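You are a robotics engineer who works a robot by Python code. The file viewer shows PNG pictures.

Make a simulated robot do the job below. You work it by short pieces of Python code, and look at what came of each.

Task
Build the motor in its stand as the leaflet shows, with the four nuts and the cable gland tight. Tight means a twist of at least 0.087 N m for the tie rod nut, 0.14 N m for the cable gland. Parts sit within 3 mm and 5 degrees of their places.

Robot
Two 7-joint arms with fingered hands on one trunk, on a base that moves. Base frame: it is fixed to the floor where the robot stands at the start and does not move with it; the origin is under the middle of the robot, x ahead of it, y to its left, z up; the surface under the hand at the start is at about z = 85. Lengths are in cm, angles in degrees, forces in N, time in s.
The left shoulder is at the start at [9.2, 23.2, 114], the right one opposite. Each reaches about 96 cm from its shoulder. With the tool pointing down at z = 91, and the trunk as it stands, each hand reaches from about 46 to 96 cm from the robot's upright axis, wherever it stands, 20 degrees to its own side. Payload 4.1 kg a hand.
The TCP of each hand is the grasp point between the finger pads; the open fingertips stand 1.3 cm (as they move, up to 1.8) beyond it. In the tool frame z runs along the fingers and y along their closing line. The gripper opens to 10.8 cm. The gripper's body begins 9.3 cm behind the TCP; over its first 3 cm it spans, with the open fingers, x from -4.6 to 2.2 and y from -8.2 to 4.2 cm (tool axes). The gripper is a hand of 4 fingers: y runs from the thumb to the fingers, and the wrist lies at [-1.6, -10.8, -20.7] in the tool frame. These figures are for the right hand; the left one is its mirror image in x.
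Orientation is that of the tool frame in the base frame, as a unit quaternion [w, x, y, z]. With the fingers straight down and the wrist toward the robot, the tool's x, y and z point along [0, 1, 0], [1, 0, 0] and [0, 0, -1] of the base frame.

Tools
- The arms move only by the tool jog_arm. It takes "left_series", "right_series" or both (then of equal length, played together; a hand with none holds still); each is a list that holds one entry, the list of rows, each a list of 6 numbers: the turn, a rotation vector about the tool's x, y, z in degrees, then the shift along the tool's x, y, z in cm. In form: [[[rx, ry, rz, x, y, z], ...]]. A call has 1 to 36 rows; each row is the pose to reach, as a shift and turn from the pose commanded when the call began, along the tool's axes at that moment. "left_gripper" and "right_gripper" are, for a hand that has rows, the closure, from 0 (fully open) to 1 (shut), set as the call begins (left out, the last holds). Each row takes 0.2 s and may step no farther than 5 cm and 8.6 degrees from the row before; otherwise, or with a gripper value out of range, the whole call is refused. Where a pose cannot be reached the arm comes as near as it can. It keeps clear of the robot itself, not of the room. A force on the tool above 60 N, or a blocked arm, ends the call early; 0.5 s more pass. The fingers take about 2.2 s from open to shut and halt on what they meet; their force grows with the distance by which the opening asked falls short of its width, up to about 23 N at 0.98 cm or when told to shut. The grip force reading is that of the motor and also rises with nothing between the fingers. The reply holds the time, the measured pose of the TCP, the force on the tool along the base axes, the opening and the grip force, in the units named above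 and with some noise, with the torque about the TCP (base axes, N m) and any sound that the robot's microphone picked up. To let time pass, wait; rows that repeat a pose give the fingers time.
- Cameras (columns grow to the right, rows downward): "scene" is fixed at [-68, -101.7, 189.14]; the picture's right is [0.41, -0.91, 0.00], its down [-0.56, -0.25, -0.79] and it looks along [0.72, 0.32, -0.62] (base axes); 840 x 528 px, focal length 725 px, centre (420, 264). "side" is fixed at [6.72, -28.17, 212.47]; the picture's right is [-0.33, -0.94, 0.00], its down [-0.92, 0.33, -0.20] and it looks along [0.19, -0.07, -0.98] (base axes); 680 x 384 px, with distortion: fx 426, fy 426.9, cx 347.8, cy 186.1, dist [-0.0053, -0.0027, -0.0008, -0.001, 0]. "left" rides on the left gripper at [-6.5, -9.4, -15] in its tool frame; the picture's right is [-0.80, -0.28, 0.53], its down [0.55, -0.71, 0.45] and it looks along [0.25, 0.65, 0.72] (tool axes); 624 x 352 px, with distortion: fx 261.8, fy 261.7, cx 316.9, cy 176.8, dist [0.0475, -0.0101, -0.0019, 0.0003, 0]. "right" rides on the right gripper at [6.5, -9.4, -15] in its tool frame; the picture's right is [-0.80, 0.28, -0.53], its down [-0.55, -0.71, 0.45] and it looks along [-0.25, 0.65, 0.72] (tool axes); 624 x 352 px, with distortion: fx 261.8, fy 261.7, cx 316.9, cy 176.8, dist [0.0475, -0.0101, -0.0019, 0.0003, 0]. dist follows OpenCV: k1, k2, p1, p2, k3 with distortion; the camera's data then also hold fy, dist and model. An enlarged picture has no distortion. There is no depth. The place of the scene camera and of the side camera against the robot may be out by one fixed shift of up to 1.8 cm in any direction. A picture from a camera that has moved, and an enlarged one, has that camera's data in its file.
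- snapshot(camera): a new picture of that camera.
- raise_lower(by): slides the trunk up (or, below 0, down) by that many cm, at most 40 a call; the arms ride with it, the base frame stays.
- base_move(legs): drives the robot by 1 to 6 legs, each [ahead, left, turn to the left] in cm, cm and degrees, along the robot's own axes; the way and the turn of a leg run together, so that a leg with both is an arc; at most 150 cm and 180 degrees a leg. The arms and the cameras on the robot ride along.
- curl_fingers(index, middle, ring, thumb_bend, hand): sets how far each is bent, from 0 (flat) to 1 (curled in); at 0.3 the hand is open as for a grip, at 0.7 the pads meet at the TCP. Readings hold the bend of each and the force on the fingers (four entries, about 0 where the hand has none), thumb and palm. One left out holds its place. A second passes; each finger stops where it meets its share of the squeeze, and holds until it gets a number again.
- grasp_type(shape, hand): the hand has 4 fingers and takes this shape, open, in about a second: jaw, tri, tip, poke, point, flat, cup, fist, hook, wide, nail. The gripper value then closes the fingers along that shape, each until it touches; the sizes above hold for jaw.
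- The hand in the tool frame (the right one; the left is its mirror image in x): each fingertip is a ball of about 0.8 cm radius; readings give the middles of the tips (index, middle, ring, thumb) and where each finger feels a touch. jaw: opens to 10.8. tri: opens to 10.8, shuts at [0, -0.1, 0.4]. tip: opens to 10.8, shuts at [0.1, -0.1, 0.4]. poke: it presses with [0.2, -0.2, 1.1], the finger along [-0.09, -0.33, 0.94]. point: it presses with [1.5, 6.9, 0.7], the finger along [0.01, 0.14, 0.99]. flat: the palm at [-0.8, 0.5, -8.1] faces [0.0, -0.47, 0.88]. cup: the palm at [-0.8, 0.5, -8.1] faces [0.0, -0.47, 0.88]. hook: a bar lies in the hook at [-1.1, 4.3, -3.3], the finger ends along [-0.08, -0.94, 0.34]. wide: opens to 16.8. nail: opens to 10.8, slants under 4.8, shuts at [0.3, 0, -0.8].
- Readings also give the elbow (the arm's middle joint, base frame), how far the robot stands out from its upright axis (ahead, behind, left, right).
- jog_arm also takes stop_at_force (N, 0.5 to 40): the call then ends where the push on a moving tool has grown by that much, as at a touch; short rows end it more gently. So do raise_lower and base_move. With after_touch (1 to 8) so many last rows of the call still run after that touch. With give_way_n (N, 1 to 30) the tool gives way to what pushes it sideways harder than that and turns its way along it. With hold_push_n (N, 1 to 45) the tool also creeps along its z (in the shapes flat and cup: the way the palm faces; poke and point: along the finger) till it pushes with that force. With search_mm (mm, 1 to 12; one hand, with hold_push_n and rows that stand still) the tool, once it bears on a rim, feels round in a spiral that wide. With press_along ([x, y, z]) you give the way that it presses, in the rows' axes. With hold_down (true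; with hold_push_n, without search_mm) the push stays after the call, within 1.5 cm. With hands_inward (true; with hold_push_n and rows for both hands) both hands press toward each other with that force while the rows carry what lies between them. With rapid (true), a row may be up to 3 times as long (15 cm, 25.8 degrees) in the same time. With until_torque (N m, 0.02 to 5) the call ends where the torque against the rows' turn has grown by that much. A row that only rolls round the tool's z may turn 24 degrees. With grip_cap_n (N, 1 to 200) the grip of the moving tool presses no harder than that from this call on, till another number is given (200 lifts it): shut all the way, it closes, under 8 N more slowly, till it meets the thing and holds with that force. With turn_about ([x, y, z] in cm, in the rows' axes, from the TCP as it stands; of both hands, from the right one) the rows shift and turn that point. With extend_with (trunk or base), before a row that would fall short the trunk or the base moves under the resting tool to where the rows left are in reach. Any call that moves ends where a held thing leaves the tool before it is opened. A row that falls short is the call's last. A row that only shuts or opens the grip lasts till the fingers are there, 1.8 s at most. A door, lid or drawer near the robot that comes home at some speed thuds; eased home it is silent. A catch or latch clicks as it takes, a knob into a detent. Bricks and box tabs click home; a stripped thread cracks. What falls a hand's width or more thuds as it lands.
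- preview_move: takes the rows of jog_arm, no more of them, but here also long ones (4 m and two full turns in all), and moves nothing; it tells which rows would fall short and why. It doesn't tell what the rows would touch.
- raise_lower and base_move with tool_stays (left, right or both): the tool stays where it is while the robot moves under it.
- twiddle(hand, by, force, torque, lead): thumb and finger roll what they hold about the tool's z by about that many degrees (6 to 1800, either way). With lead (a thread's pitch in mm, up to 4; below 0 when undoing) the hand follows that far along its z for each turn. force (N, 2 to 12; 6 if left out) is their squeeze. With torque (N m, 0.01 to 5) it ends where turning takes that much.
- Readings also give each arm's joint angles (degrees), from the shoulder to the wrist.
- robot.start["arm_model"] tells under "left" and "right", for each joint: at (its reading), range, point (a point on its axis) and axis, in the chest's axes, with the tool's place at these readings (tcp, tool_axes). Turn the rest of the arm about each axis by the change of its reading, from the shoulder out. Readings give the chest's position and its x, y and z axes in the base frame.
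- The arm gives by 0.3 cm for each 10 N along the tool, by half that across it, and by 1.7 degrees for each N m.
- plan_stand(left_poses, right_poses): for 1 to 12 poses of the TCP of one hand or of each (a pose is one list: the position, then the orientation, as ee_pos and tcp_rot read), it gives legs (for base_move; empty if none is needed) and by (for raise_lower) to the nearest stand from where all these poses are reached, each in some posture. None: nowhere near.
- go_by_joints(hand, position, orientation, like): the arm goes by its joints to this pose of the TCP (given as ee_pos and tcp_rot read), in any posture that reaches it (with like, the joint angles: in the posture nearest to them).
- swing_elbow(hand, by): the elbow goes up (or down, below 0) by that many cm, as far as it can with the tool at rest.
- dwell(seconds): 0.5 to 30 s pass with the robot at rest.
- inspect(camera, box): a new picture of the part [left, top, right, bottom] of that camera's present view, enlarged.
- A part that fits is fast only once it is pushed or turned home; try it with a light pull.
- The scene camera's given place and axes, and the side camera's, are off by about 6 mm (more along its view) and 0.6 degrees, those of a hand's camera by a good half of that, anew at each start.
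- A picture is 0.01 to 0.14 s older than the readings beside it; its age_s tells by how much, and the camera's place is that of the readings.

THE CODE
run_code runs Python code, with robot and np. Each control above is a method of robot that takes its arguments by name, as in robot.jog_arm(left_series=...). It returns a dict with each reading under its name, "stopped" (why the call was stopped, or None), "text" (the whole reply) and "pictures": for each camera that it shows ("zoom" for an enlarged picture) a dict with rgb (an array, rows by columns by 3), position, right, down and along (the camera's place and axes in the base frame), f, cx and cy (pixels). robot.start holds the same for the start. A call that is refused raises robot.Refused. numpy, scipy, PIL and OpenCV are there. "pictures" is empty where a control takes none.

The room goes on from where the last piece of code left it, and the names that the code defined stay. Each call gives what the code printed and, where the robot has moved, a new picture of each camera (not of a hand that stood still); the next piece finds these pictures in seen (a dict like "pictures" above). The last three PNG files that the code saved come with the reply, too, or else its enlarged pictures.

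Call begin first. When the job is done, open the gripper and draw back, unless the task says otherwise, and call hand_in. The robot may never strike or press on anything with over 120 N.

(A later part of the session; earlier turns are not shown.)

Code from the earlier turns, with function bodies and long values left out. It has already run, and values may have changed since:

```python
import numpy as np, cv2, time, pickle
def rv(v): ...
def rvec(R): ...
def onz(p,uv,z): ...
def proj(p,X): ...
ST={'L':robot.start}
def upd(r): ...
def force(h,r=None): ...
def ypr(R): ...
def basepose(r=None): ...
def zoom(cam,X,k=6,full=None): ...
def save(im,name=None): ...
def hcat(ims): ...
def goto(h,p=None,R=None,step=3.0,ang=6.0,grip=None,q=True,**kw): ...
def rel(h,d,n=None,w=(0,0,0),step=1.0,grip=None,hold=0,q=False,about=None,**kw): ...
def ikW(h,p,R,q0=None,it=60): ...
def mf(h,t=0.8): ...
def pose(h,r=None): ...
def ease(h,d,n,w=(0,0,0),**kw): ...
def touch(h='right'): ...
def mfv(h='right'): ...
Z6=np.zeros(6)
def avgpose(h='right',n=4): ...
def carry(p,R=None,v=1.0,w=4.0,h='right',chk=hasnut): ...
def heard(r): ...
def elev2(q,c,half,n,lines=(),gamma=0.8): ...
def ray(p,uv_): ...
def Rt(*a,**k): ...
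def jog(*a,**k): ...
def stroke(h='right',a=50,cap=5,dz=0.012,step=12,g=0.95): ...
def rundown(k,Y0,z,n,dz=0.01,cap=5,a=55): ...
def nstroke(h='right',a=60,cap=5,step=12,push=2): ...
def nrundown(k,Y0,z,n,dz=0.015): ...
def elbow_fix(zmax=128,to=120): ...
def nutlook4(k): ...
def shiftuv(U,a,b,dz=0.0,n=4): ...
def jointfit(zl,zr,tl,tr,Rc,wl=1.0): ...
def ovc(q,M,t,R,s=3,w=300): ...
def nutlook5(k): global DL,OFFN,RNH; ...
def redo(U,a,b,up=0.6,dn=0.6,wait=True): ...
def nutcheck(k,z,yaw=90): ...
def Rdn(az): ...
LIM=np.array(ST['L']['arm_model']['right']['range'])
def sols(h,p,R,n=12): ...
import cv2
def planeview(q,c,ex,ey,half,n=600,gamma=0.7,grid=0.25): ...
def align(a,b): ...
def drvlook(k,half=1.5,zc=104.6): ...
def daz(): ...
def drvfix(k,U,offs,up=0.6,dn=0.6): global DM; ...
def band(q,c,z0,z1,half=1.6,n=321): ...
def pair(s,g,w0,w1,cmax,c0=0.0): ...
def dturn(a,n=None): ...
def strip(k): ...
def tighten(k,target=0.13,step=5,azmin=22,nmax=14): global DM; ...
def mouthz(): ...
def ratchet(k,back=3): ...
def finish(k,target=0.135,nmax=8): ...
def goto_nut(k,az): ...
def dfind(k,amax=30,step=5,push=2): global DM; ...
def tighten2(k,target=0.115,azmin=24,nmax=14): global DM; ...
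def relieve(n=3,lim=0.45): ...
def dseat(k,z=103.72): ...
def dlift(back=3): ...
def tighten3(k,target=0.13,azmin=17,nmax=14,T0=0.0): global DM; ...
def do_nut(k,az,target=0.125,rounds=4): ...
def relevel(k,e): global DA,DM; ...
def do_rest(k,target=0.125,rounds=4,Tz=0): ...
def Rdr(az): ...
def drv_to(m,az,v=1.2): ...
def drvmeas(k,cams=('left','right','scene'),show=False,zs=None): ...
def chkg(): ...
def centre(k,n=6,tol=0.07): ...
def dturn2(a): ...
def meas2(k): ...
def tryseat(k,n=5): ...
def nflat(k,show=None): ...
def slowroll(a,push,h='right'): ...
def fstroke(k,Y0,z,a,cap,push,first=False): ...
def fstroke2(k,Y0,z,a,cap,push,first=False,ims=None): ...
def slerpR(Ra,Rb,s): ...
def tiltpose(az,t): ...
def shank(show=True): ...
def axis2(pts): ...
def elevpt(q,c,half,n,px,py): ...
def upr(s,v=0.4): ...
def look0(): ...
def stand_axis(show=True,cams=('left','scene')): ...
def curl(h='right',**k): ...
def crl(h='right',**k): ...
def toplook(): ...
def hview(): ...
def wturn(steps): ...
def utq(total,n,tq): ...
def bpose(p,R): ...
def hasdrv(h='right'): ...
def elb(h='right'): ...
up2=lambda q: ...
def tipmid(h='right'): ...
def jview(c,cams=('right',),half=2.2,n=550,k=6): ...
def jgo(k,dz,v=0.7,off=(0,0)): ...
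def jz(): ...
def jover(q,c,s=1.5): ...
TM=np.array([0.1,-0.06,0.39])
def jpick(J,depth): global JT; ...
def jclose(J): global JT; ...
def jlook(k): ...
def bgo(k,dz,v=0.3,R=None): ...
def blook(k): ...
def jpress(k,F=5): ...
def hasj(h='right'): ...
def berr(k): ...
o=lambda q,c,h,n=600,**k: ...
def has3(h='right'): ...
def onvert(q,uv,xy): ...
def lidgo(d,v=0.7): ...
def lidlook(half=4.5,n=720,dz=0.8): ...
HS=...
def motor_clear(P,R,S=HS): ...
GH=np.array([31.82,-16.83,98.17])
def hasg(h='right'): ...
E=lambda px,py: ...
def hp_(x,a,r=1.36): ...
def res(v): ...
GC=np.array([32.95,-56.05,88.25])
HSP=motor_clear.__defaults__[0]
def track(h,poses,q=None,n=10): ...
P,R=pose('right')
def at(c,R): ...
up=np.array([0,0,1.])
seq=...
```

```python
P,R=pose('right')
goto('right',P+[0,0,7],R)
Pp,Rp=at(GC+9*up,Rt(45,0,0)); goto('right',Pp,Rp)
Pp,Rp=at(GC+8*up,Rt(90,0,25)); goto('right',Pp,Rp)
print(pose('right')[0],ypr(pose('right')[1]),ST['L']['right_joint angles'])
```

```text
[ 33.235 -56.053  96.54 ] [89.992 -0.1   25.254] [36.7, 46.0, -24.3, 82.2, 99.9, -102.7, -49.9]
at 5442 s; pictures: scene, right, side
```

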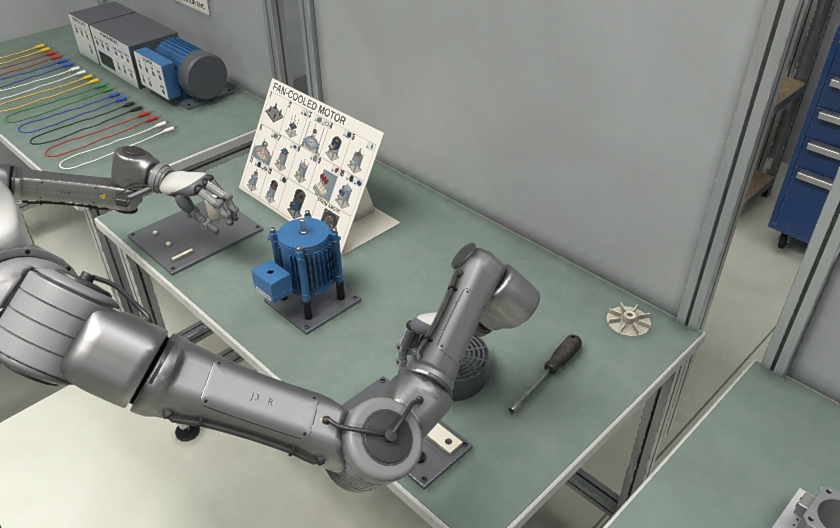

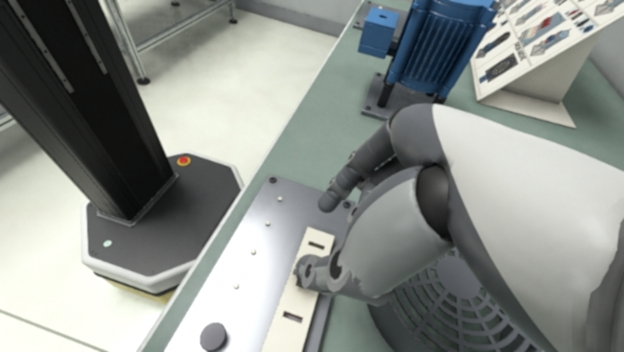

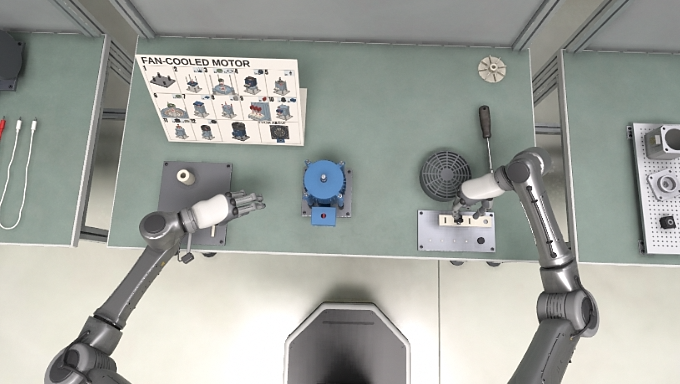

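```python
print(elb('right'))
Pp,Rp=at(GC+2.8*up,Rt(90,0,25)); goto('right',Pp,Rp,step=1.5)
print(pose('right')[0],ypr(pose('right')[1]),ST['L']['right_joint angles'],elb('right'))
def tipsW(h='right'):
    P,R=pose(h); return np.array([P+R@np.array(t) for t in ST['L'][h+'_fingertips']])
print(tipsW())
q=zoom('right',GC+[0,0,0.8],4); q2=zoom('side',GC,6)
save(hcat([q['rgb'],o(q2,GC,4,352)]))
```

```text
[  9.2 -72.6 115.1]
[ 33.341 -55.798  91.5  ] [89.797 -0.259 25.224] [36.7, 44.7, -29.9, 76.6, 98.7, -97.8, -55.7] [  9.4 -72.  114.3]
[[ 33.097 -53.209  90.999]
 [ 36.348 -56.189  95.777]
 [ 38.357 -56.587  95.705]
 [ 33.416 -58.34   91.173]]
at 5443 s; pictures: scene, right, side, v0469_x.png
```

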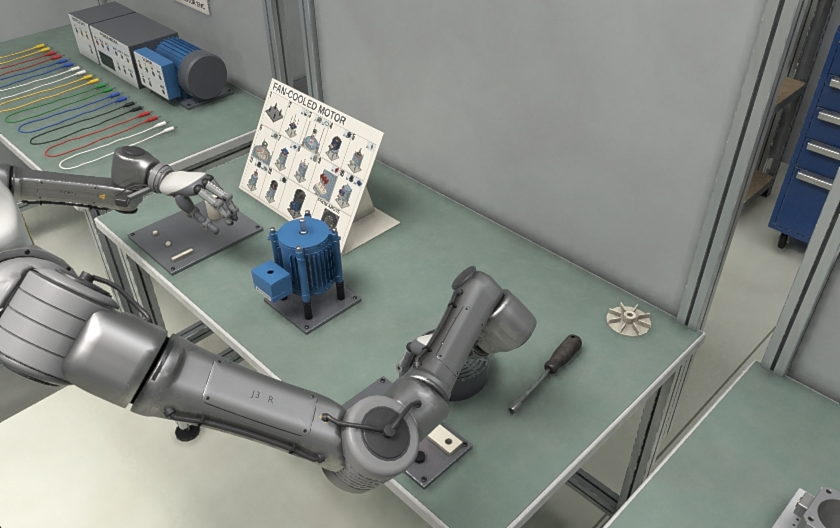

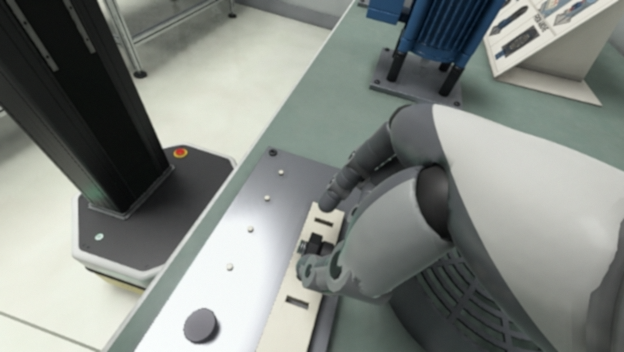

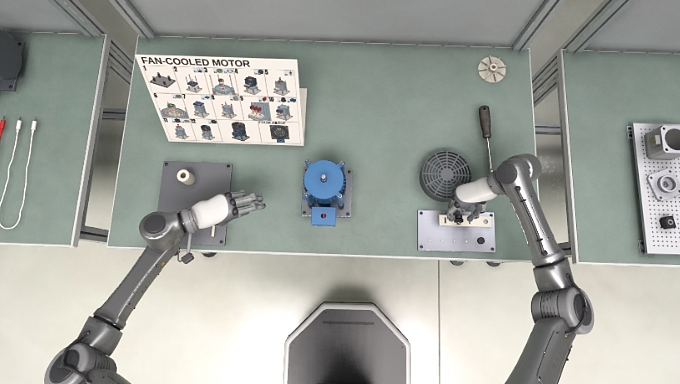

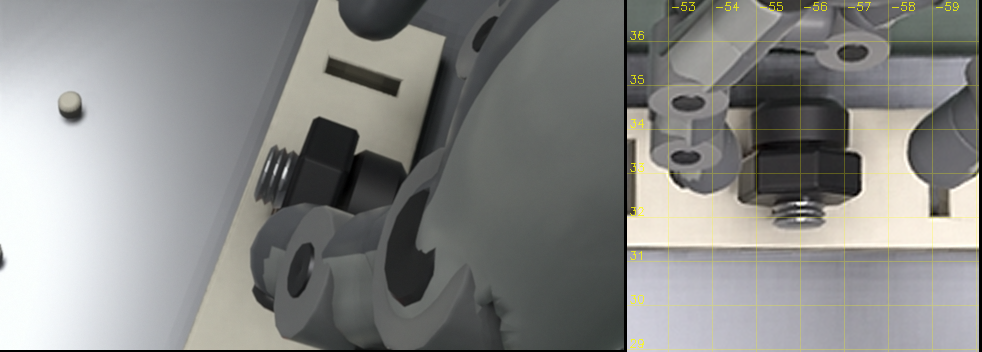

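```python
def tipmid(h='right'):
    t=tipsW(h); return (t[0]+t[3])/2
d=GC+[0.1,0,2.2]-tipmid(); rel('right',d,3)
print(tipmid())
d=GC+[0.1,0,0.05]-tipmid(); r=rel('right',d,6,stop_at_force=4,ok=True)
print(tipmid(),tipsW(),force('right'),r['stopped'])
def glk(c,half=3.2):
    q=zoom('right',c,5); q2=zoom('side',c,6); im=o(q2,c,half,600).copy()
    t=tipsW()
    for k in (0,3):
        uv=proj(q2,t[k]); X=onz(q2,uv,c[2]); cv2.circle(im,(int(300-(X[1]-c[1])*300/half),int(300-(X[0]-c[0])*300/half)),int(0.8*300/half),(0,255,0),1)
    save(hcat([cv2.resize(q['rgb'],None,fx=1.7,fy=1.7),im]))
glk(GC)
```

```text
R p [ 32.94 -56.08  90.96] ypr [89.8 -0.2 25.1] F [ 0.1 -0.2  0.4] T [-0.01 -0.   -0.03] w 3.63 g 0.1 stop: None
[ 32.861 -56.055  90.546]
R p [ 33.13 -56.17  88.66] ypr [89.9 -0.1 25.1] F [-0.2  0.8 -1.2] T [-0.01  0.01 -0.02] w 3.63 g 0.0 stop: None
[ 33.046 -56.144  88.246] [[ 32.883 -53.579  88.166]
 [ 36.131 -56.567  92.941]
 [ 38.141 -56.961  92.871]
 [ 33.208 -58.709  88.327]] [-0.193  0.783 -1.2  ] None
at 5446 s; pictures: scene, right, side, v0470_x.png
```

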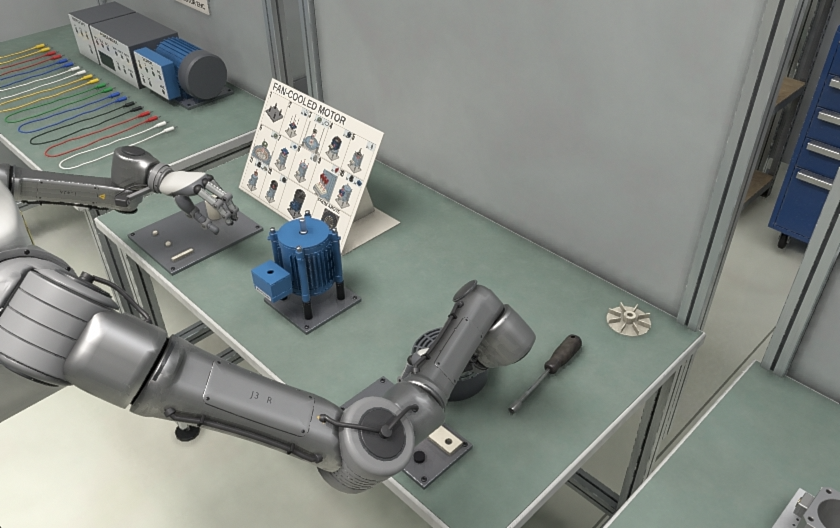

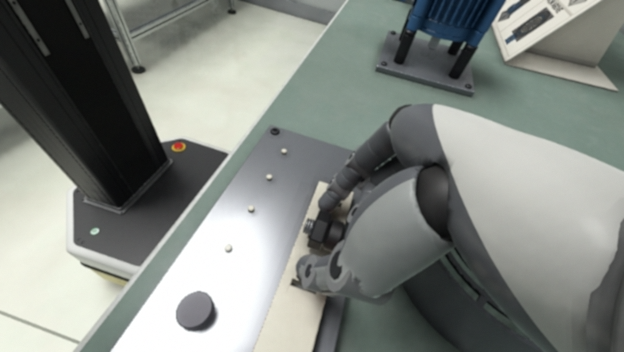

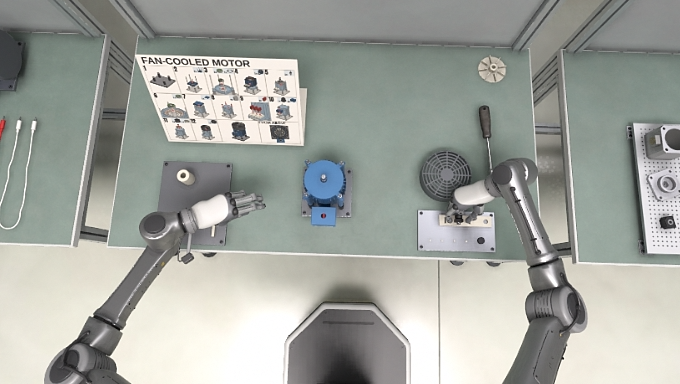

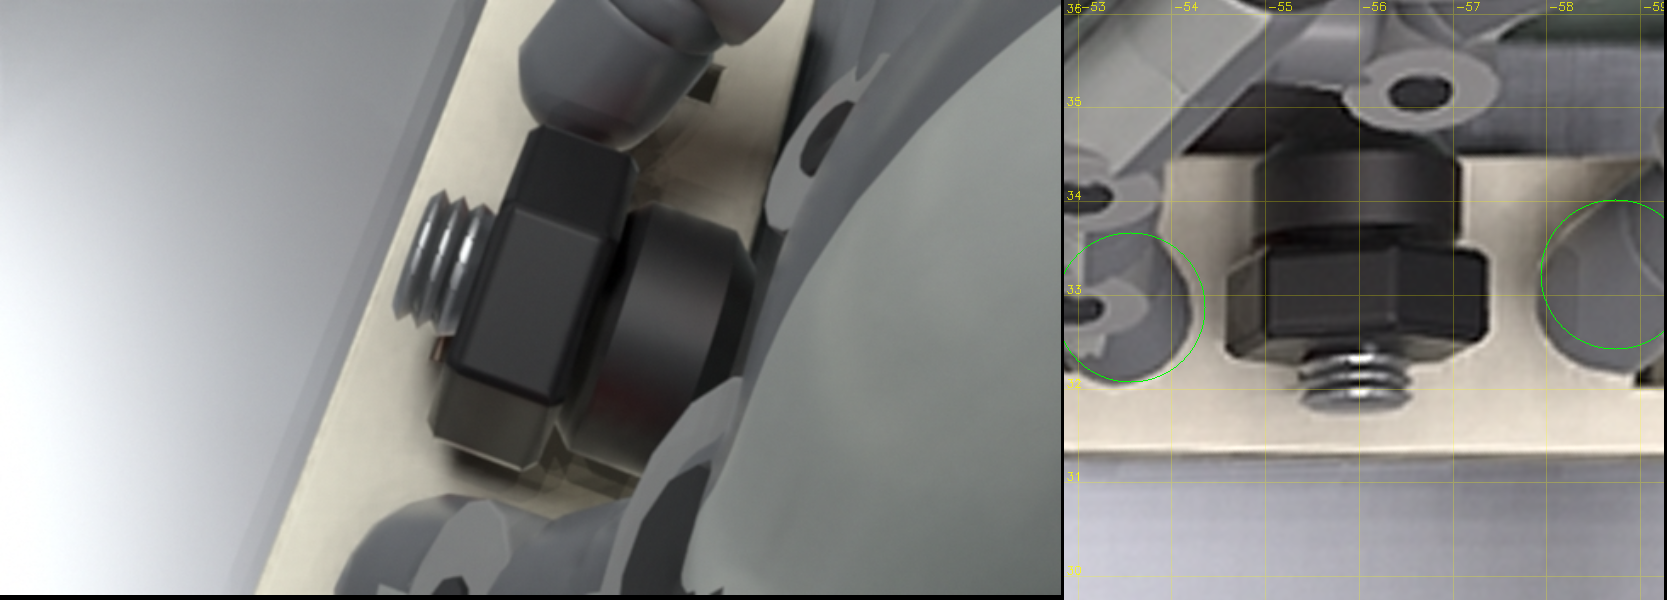

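```python
q=zoom('right',GC,5)
def onY(q,uv,Y):
    d=ray(q,uv); d=np.array(d); 
    if d.shape!=(3,): d=d[1]
    return q['position']+d*(Y-q['position'][1])/d[1]
for Y in (-57.2,-57.3):
    print([np.round(onY(q,np.array(uv)/1.7,Y),2) for uv in ((447,368),(555,405),(430,435),(525,470))])
print(np.round(onY(q,np.array((402,258))/1.7,-56.1),2))
t=tipsW(); print(np.array(proj(q,t[0]))*1.7,np.array(proj(q,t[3]))*1.7)
```

```text
[array([ 32.5 , -57.2 ,  88.81]), array([ 33.41, -57.2 ,  88.81]), array([ 32.5 , -57.2 ,  87.56]), array([ 33.35, -57.2 ,  87.52])]
[array([ 32.51, -57.3 ,  89.  ]), array([ 33.41, -57.3 ,  89.01]), array([ 32.51, -57.3 ,  87.77]), array([ 33.35, -57.3 ,  87.73])]
[ 31.8  -56.1   88.29]
[596.597  77.534] [467.193 593.966]
at 5446 s; pictures: 8810_zoom.png
```

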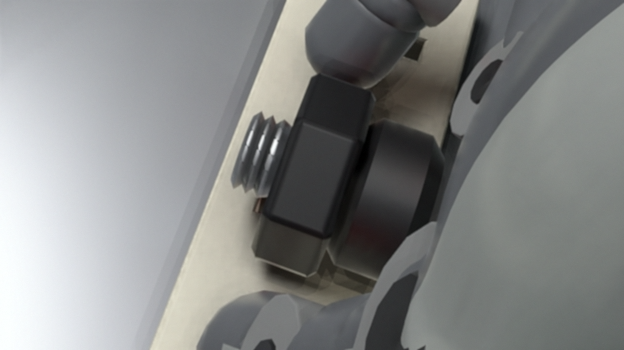

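```python
r=jog('right',[Z6]*6,grip=1.0,grip_cap_n=5.5)
print(r['right_finger forces'],r['right_gripper_width'],touch('right'),tipsW()[[0,3]])
upd(robot.dwell(seconds=0.6)); print(ST['L']['right_finger forces'],ST['L']['right_gripper_width'],force('right'))
if hasg():
    r=ease('right',[0,0,2.0],8,ok=True); print(r['stopped'],r['right_finger forces'],r['right_gripper_width'],touch('right'),heard(r))
glk(tipmid())
```

```text
[5.3, 0.0, 0.0, 0.0, 5.0, 0.0] 1.88 [[0.03, 1.14, 0.5], None, None, [-0.05, -1.48, 0.2]] [[ 32.966 -54.447  88.201]
 [ 33.108 -58.186  88.408]]
[5.1, 0.0, 0.1, 0.1, 4.8, 0.0] 1.95 [0.266 0.423 1.1  ]
None [5.2, 0.0, 0.1, 0.0, 5.2, 0.0] 1.95 [[0.0, 1.07, 0.55], None, None, [-0.01, -1.37, 0.15]] []
at 5451 s; pictures: scene, right, side, v0471_x.png
```

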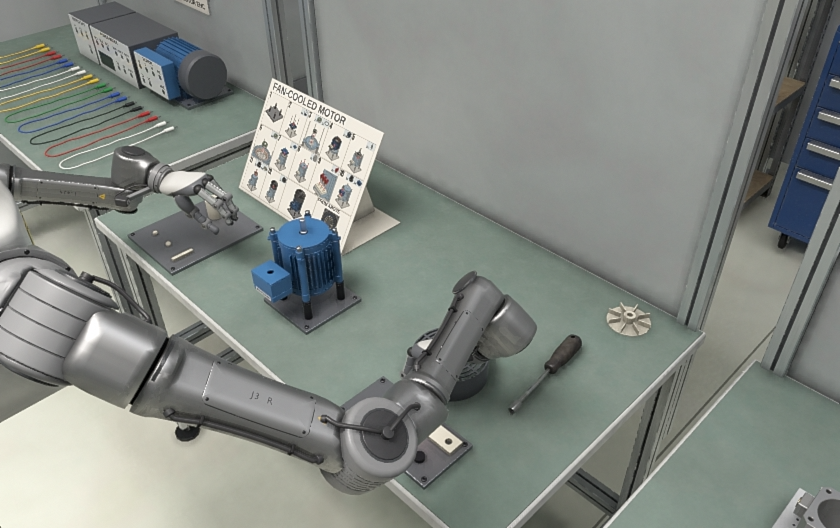

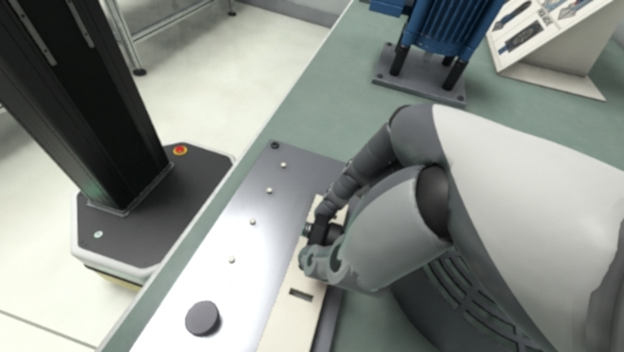

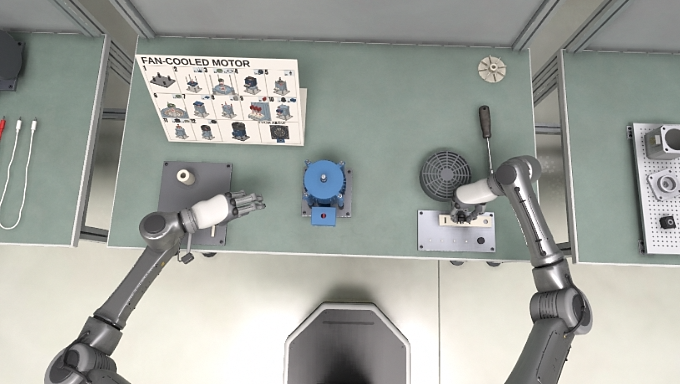

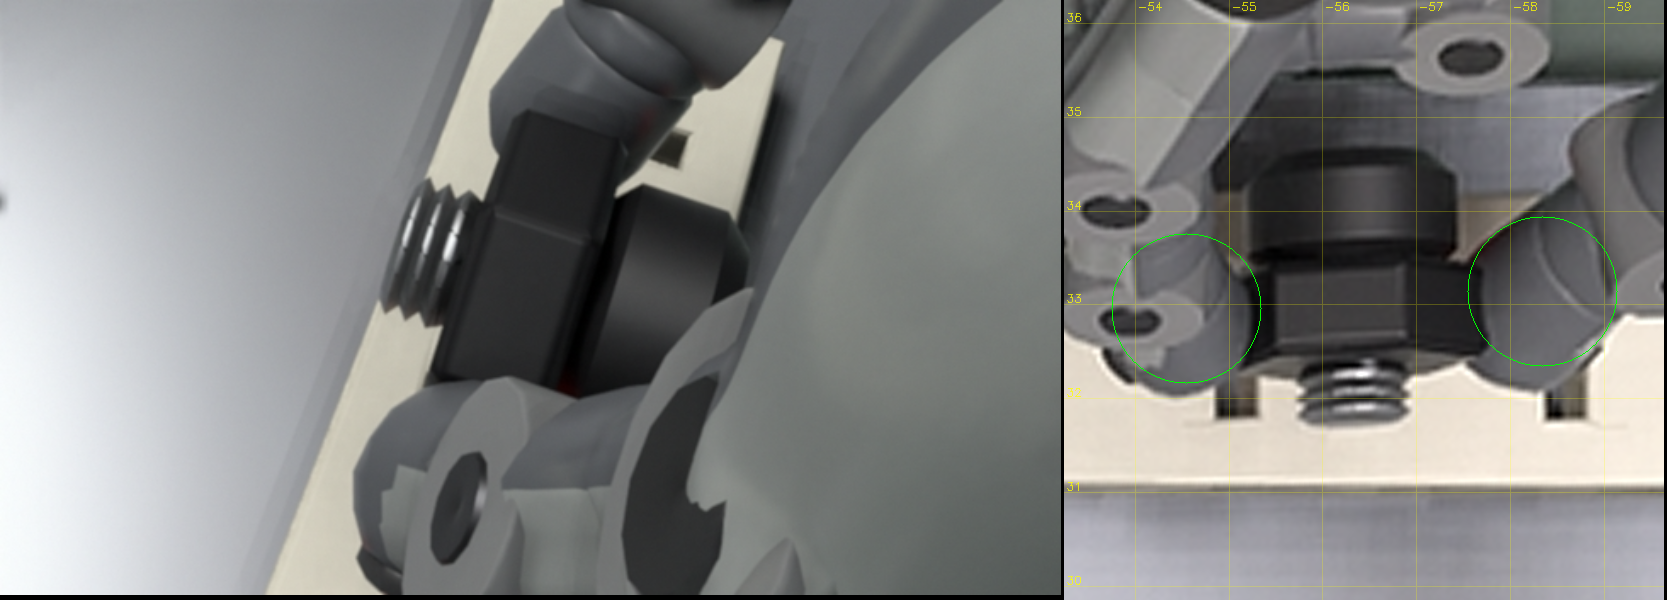

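```python
P,R=pose('right')
TG=R.T@(tipmid()-P); print(TG)
def atg(c,R): return (np.array(c,float)-R@TG,R)
c=np.array([32.0,-56.0,92.5])
for rl in (5,-20,-45,-65):
    Pp,Rp=atg(c,Rt(90,0,rl)); carry(Pp,Rp,v=0.6,w=3.0,chk=hasg); print(ST['L']['right_joint angles'],elb('right'),ST['L']['right_gripper_width'])
glk(tipmid())
```

```text
[-0.08 -0.16  0.4 ]
carry [ 32.03 -55.9   92.85]  [] [[0.05, 1.13, 0.52], None, None, [0.02, -1.41, 0.15]] 4.8 4.9
[24.5, 51.9, -24.2, 100.4, 91.4, -82.6, -57.0] [  2.1 -77.1 113.6] 1.96
carry [ 31.62 -55.76  92.84]  [] [[-0.02, 1.14, 0.51], None, None, [0.02, -1.41, 0.21]] 5.2 5.1
[9.6, 53.7, -18.2, 116.7, 76.4, -64.1, -64.3] [ -6.5 -79.  111.8] 1.96
carry [ 31.8  -55.72  92.69]  [] [[0.05, 1.08, 0.55], None, None, [-0.1, -1.31, 0.23]] 5.0 5.1
[-4.4, 49.4, -14.7, 122.9, 63.0, -44.0, -79.2] [-14.7 -77.5 108.2] 1.96
carry [ 31.56 -55.86  92.65]  [] [[0.04, 1.14, 0.52], None, None, [-0.03, -1.35, 0.23]] 5.0 4.9
[-12.4, 46.1, -15.3, 121.8, 64.4, -23.4, -101.5] [-19.4 -75.7 107.1] 1.96
at 5463 s; pictures: scene, right, side, v0472_x.png
```

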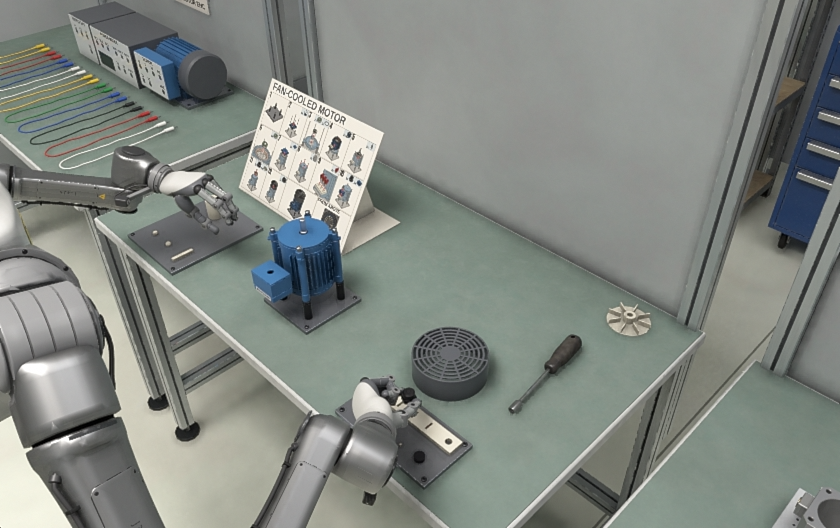

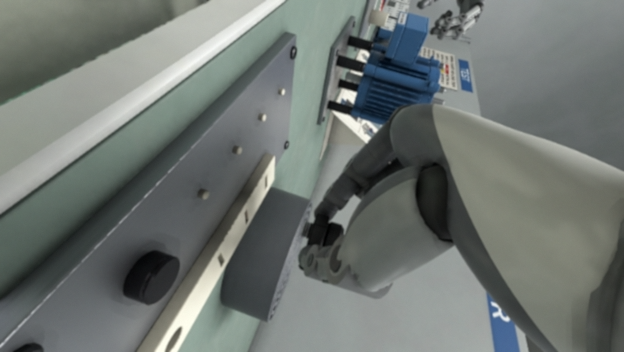

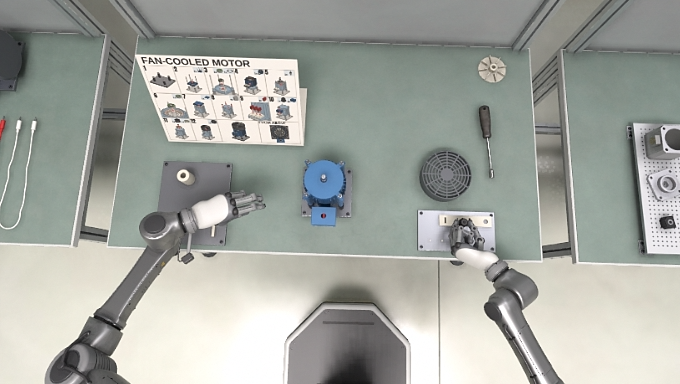

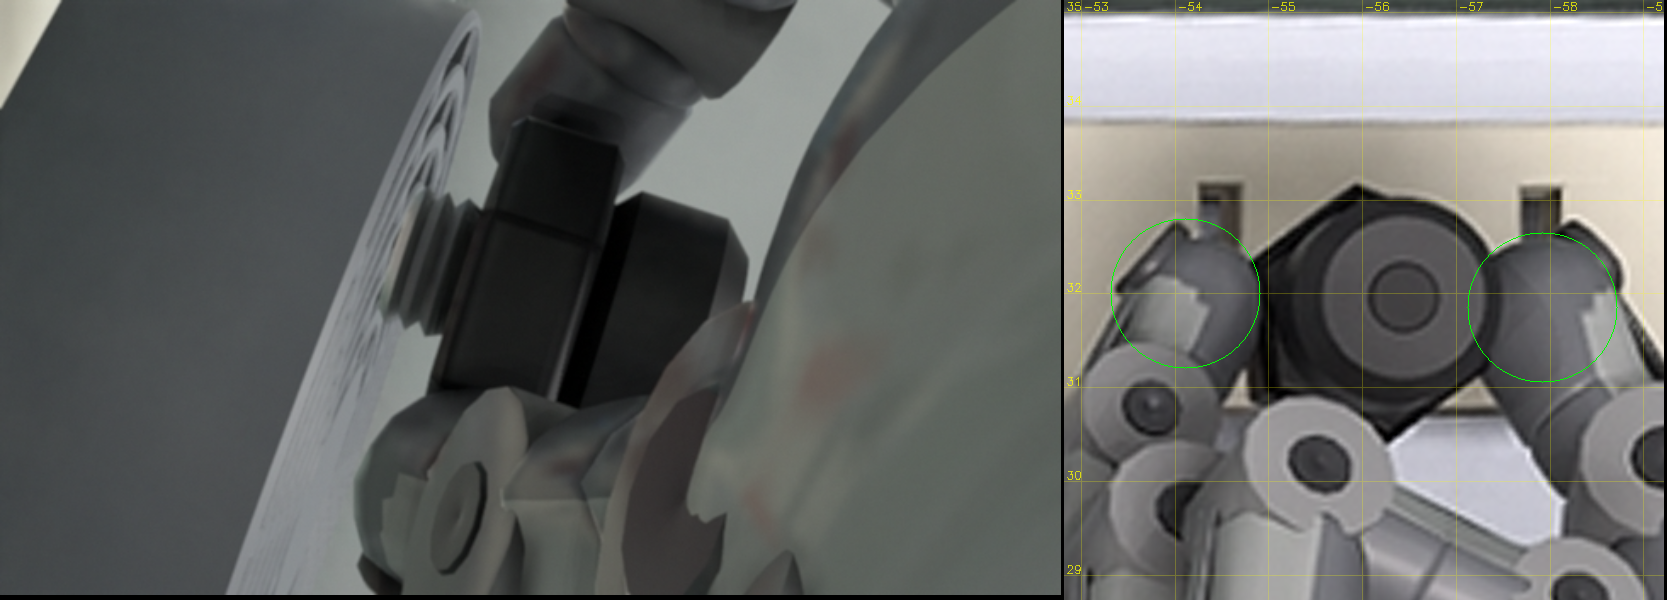

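```python
P,R=pose('right'); Rg=Rt(90,0,-65)
seq=[(P,R),atg([32,-40,94],Rg),atg([31.8,-30,101.5],Rg),atg(GH+3*up,Rg),atg(GH+0.6*up,Rg),atg(GH+0.6*up,Rt(110,0,-65)),atg(GH+0.6*up,Rt(50,0,-65))]
track('right',seq)
def prev(h,poses):
    P,R=pose(h); rows=[np.r_[R.T@rvec(Rb@R.T),R.T@(Pb-P)].tolist() for Pb,Rb in poses]
    r=robot.preview_move(**{h+'_series':[rows]}); print(r['text'][:700])
prev('right',seq[1:])
```

```text
[ 31.6 -39.8  94.1] [ 90.  -0. -65.] [23.0, 59.0, -72.0, 112.0, -56.0, -24.0, 33.0] margin 22.9 err 0.0
[ 31.4 -29.8 101.6] [ 90.  -0. -65.] [41.0, 51.0, -86.0, 125.0, -33.0, -47.0, 17.0] margin 19.2 err 0.0
[ 31.4 -16.7 101.3] [ 90.  -0. -65.] [38.0, 27.0, -80.0, 116.0, -25.0, -57.0, 1.0] margin 19.6 err 0.0
[ 31.4 -16.7  98.9] [ 90.  -0. -65.] [36.0, 27.0, -80.0, 113.0, -27.0, -53.0, 1.0] margin 28.0 err 0.0
[ 31.4 -16.8  98.9] [110.  -0. -65.] [48.0, 38.0, -89.0, 111.0, -31.0, -28.0, 15.0] margin 30.6 err 0.0
[ 31.6 -16.5  98.9] [ 50.  -0. -65.] [24.0, -1.0, -69.0, 94.0, -46.0, -85.0, 2.0] margin 21.8 err 0.0
every row is in reach
right fingertips at the last pose, as now bent (base frame): [[25.1, -26.2, 98.7], [20.6, -22.2, 102.3], [20.5, -22.3, 104.3], [21.8, -27.9, 98.8]]
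at 5463 s; pictures: scene, side
```

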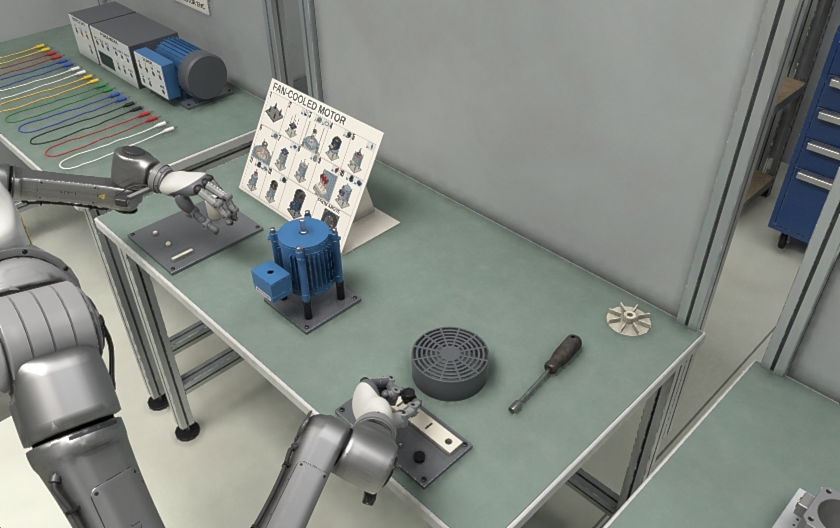

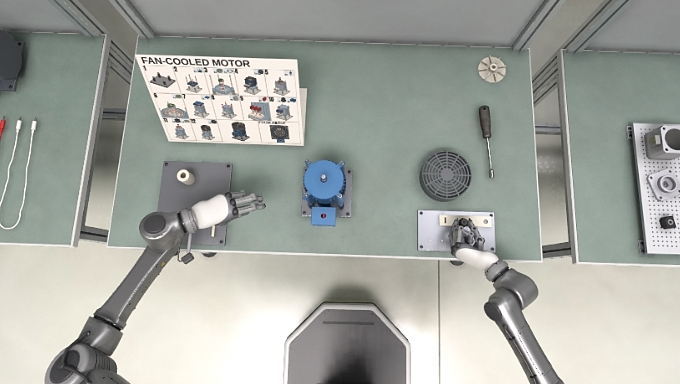

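```python
r=robot.swing_elbow(hand='right',by=10); upd(r); print(r['right_joint angles'],elb('right'),hasg(),r['right_finger forces'],pose('right')[0])
for c in ([32,-48,93.5],[32,-40,94.5]):
    Pp,Rp=atg(c,Rg); carry(Pp,Rp,v=0.8,w=3.0,chk=hasg); print(ST['L']['right_joint angles'],elb('right'),ST['L']['right_gripper_width'])
```

```text
[-7.9, 57.9, -31.7, 118.7, 36.3, -6.0, -69.0] [-16.8 -80.6 112.3] True [4.9, 0.1, 0.0, 0.1, 4.9, 0.1] [ 31.531 -55.882  92.64 ]
carry [ 31.54 -47.9   93.54]  [] [[-0.01, 1.17, 0.46], None, None, [-0.06, -1.37, 0.17]] 4.8 4.8
[-6.4, 46.3, -32.5, 122.9, 22.9, -18.3, -63.5] [-16.4 -75.5 106.6] 1.96
carry [ 31.76 -39.92  94.56]  [] [[-0.07, 1.03, 0.47], None, None, [-0.02, -1.51, 0.27]] 4.8 4.9
[-3.8, 34.3, -35.8, 124.8, 13.6, -29.4, -62.0] [-15.1 -69.  101.5] 1.96
at 5471 s; pictures: scene, right, side
```

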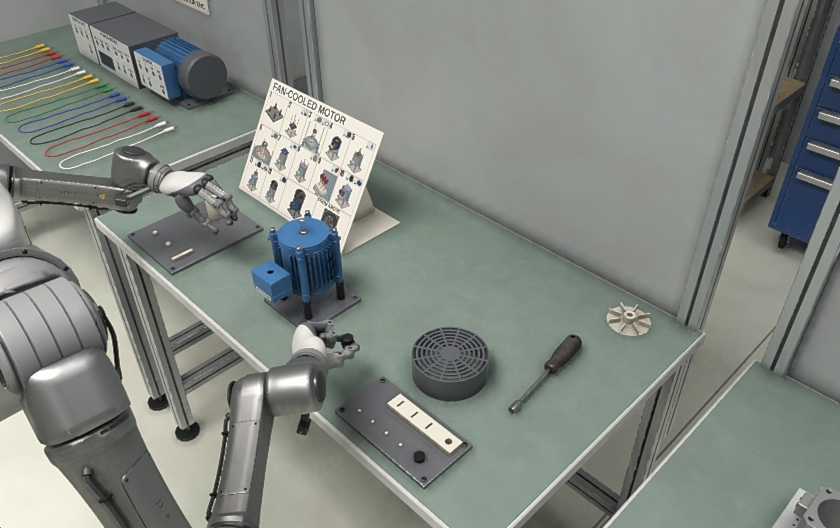

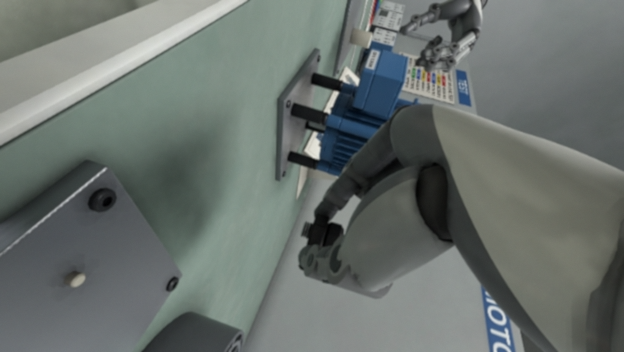

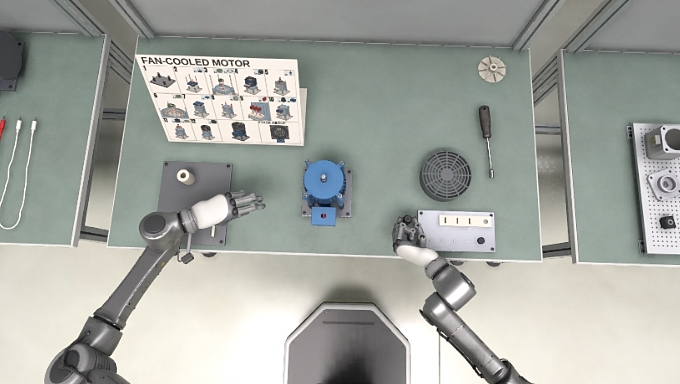

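```python
for c in ([31.8,-31,101.3],GH+[0,0,2.6],GH+[0,0,1.55]):
    Pp,Rp=atg(c,Rg); carry(Pp,Rp,v=0.8,w=3.0,chk=hasg); print(ST['L']['right_joint angles'],elb('right'),ST['L']['right_gripper_width'])
def glook2(c=None,half=2.6):
    c=GH+[0,0,0.8] if c is None else c
    ims=[]
    for cam in ('right','left'):
        q=zoom(cam,c,5); im,u=elev2(q,c,half,600,lines=[(GH+[0,0,-0.6],GH+[0,0,3.4],(255,255,0))],gamma=0.6); ims.append(im); print(cam,np.round(u,2),np.round(q['position'],1))
    q2=zoom('side',c,6); ims.append(o(q2,c,half,600,gamma=0.6))
    save(hcat(ims))
glook2()
```

```text
carry [ 31.41 -30.77 101.26]  [] [[0.06, 1.14, 0.51], None, None, [-0.07, -1.41, 0.19]] 4.7 4.9
[2.2, 21.4, -40.8, 131.2, 3.5, -48.4, -59.3] [-11.1 -60.9  97.8] 1.96
carry [ 31.38 -16.51 100.9 ]  [] [[-0.03, 1.08, 0.57], None, None, [0.02, -1.38, 0.18]] 4.8 4.8
[14.9, 12.1, -58.3, 117.1, -17.2, -51.7, -37.7] [ -3.  -53.8  97.9] 1.96
carry [ 31.45 -16.78  99.87]  [] [[-0.04, 1.14, 0.49], None, None, [-0.01, -1.31, 0.2]] 4.8 4.8
[14.0, 12.3, -58.2, 115.8, -17.9, -49.7, -37.4] [ -3.8 -53.9  97.6] 1.96
right [ 0.48 -0.88 -0.  ] [ 15. -26. 100.]
left [-0.94 -0.35  0.  ] [ 20.1  15.1 105.3]
at 5484 s; pictures: scene, right, side, v0473_x.png
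```

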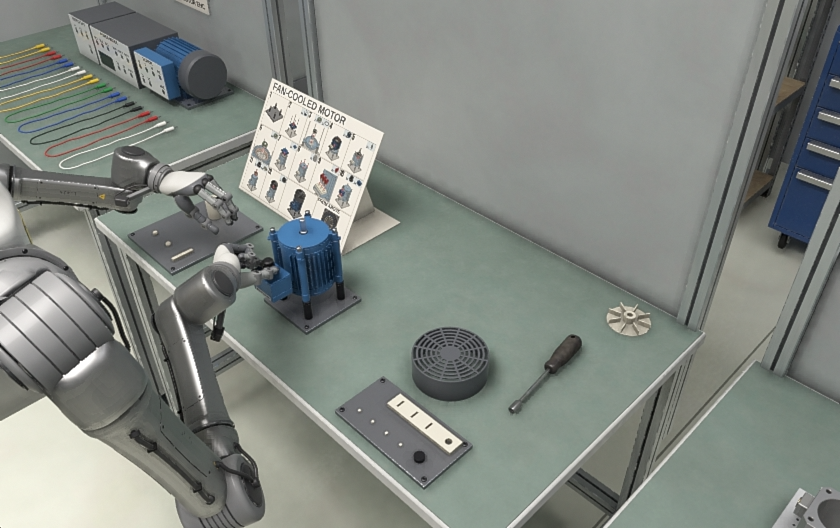

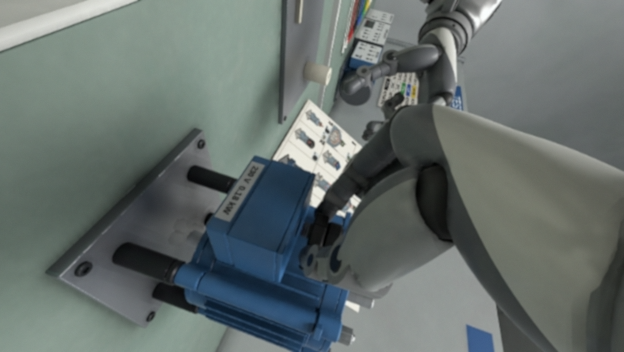

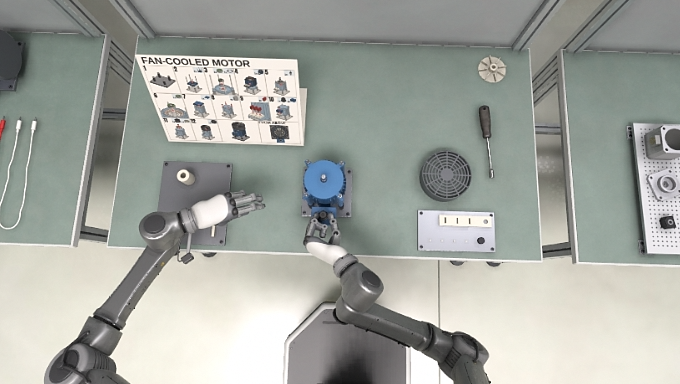

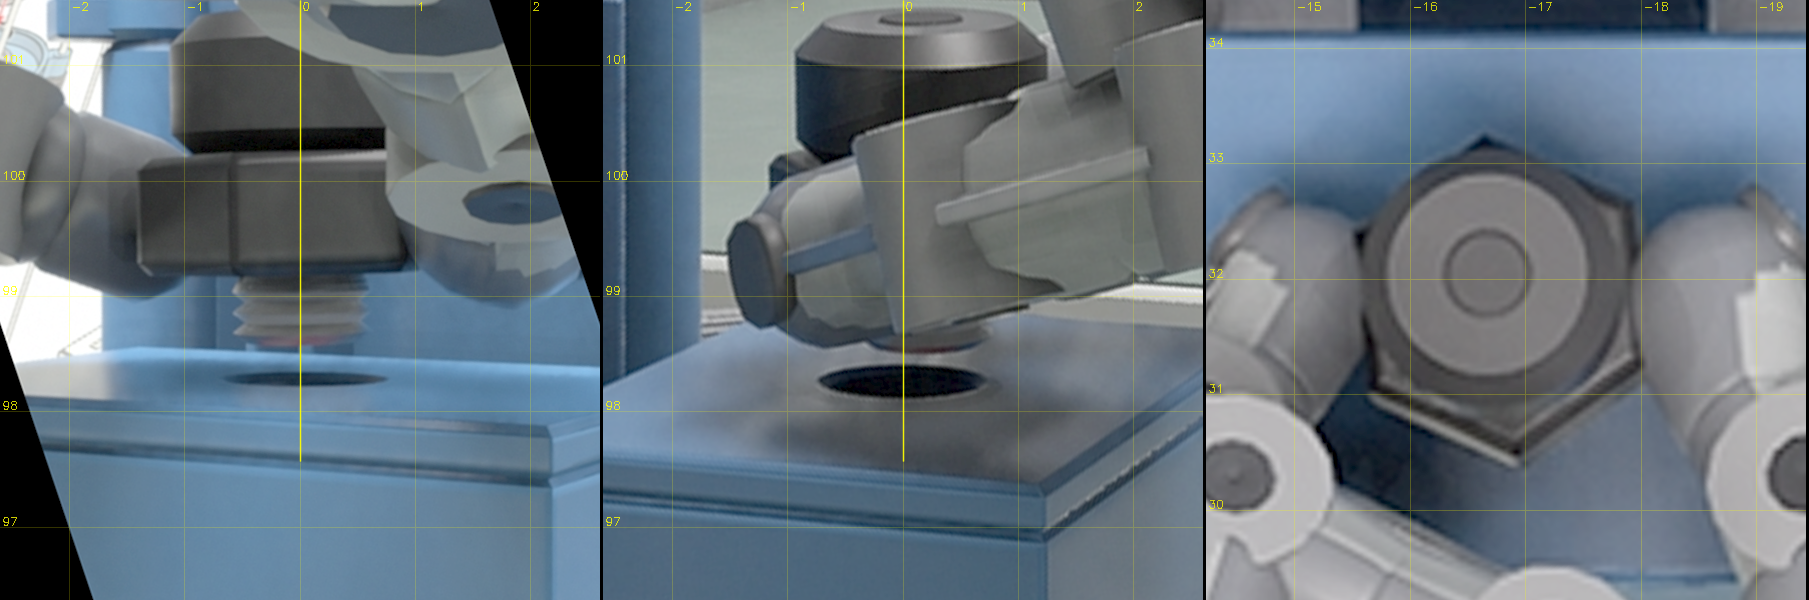

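```python
ease('right',[0.13,0.03,-0.1],4,ok=True); print(avgpose('right',2)[0],ST['L']['right_finger forces'])
glook2()
```

```text
[ 31.562 -16.704  99.895] [4.8, 0.1, 0.0, 0.0, 4.8, 0.0]
right [ 0.48 -0.88 -0.  ] [ 15.1 -25.9 100. ]
left [-0.94 -0.35  0.  ] [ 20.1  15.1 105.3]
at 5486 s; pictures: scene, side, v0474_x.png
```

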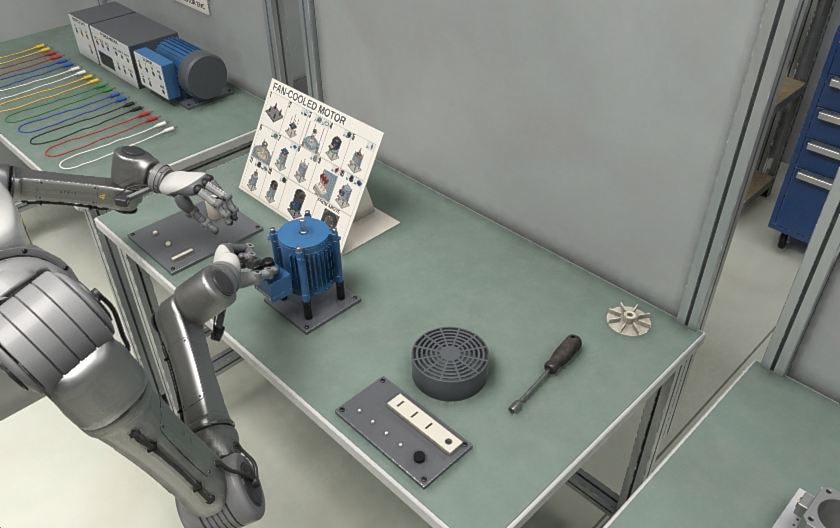

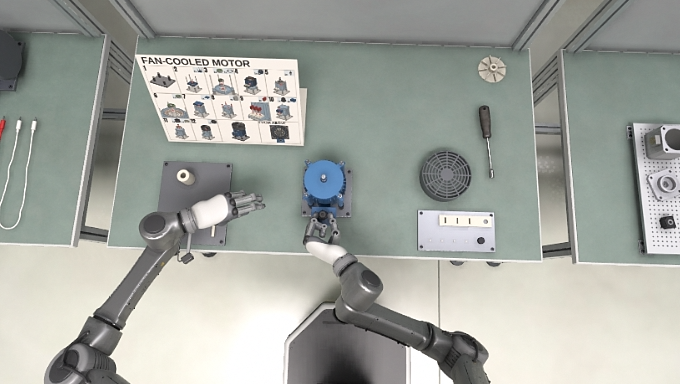

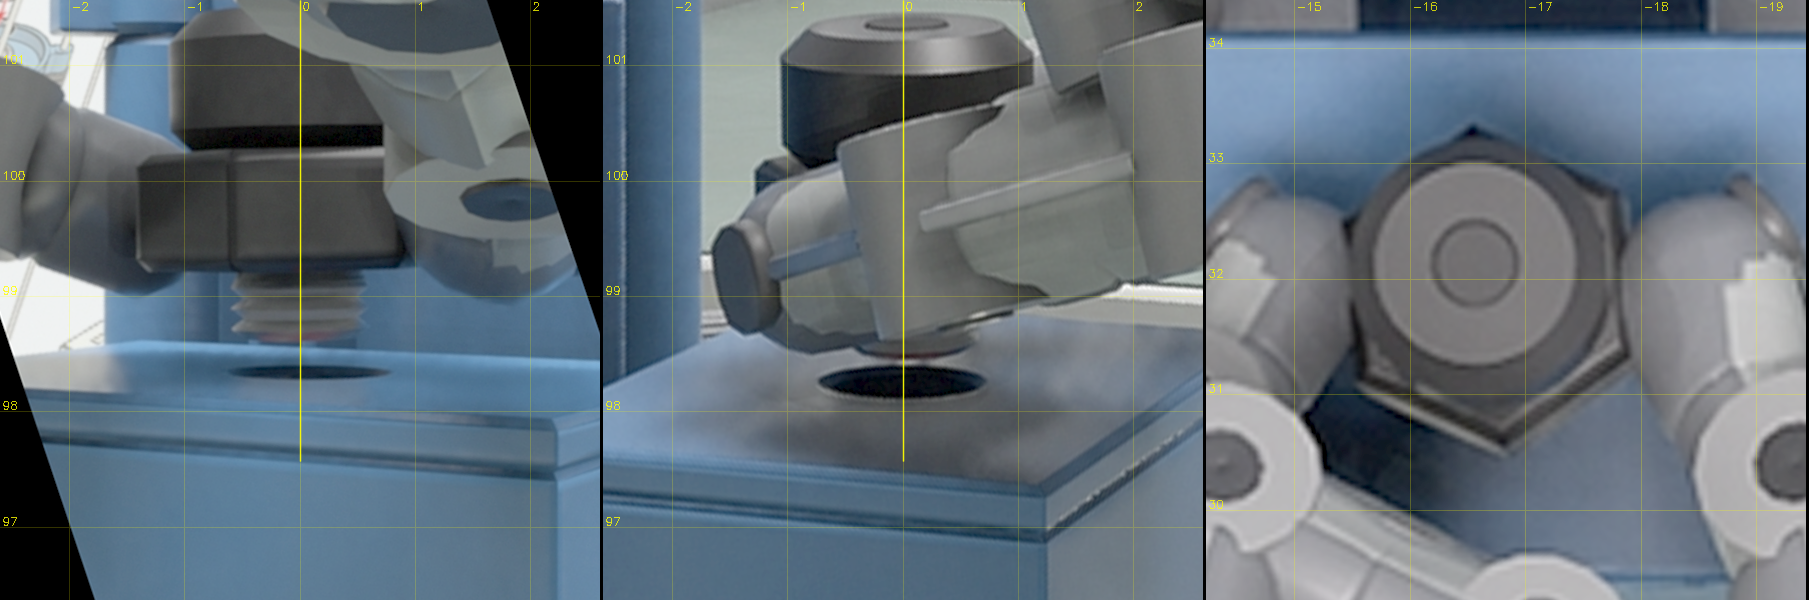

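```python
F0=mf('right'); print(F0)
ease('right',[0.08,-0.04,-0.25],5,ok=True); print(avgpose('right',2)[0],ST['L']['right_finger forces'],mfv('right'))
glook2(GH+[0,0,0.6],2.0)
```

```text
[ 0.095  0.144 -0.55 ]
[ 31.642 -16.576  99.7  ] [4.9, 0.1, 0.1, 0.1, 4.6, 0.0] [ 0.152  0.412 -0.32 ]
right [ 0.48 -0.88 -0.  ] [ 15.2 -25.9  99.8]
left [-0.94 -0.35  0.  ] [ 20.1  15.1 105.3]
at 5489 s; pictures: scene, side, v0475_x.png
```

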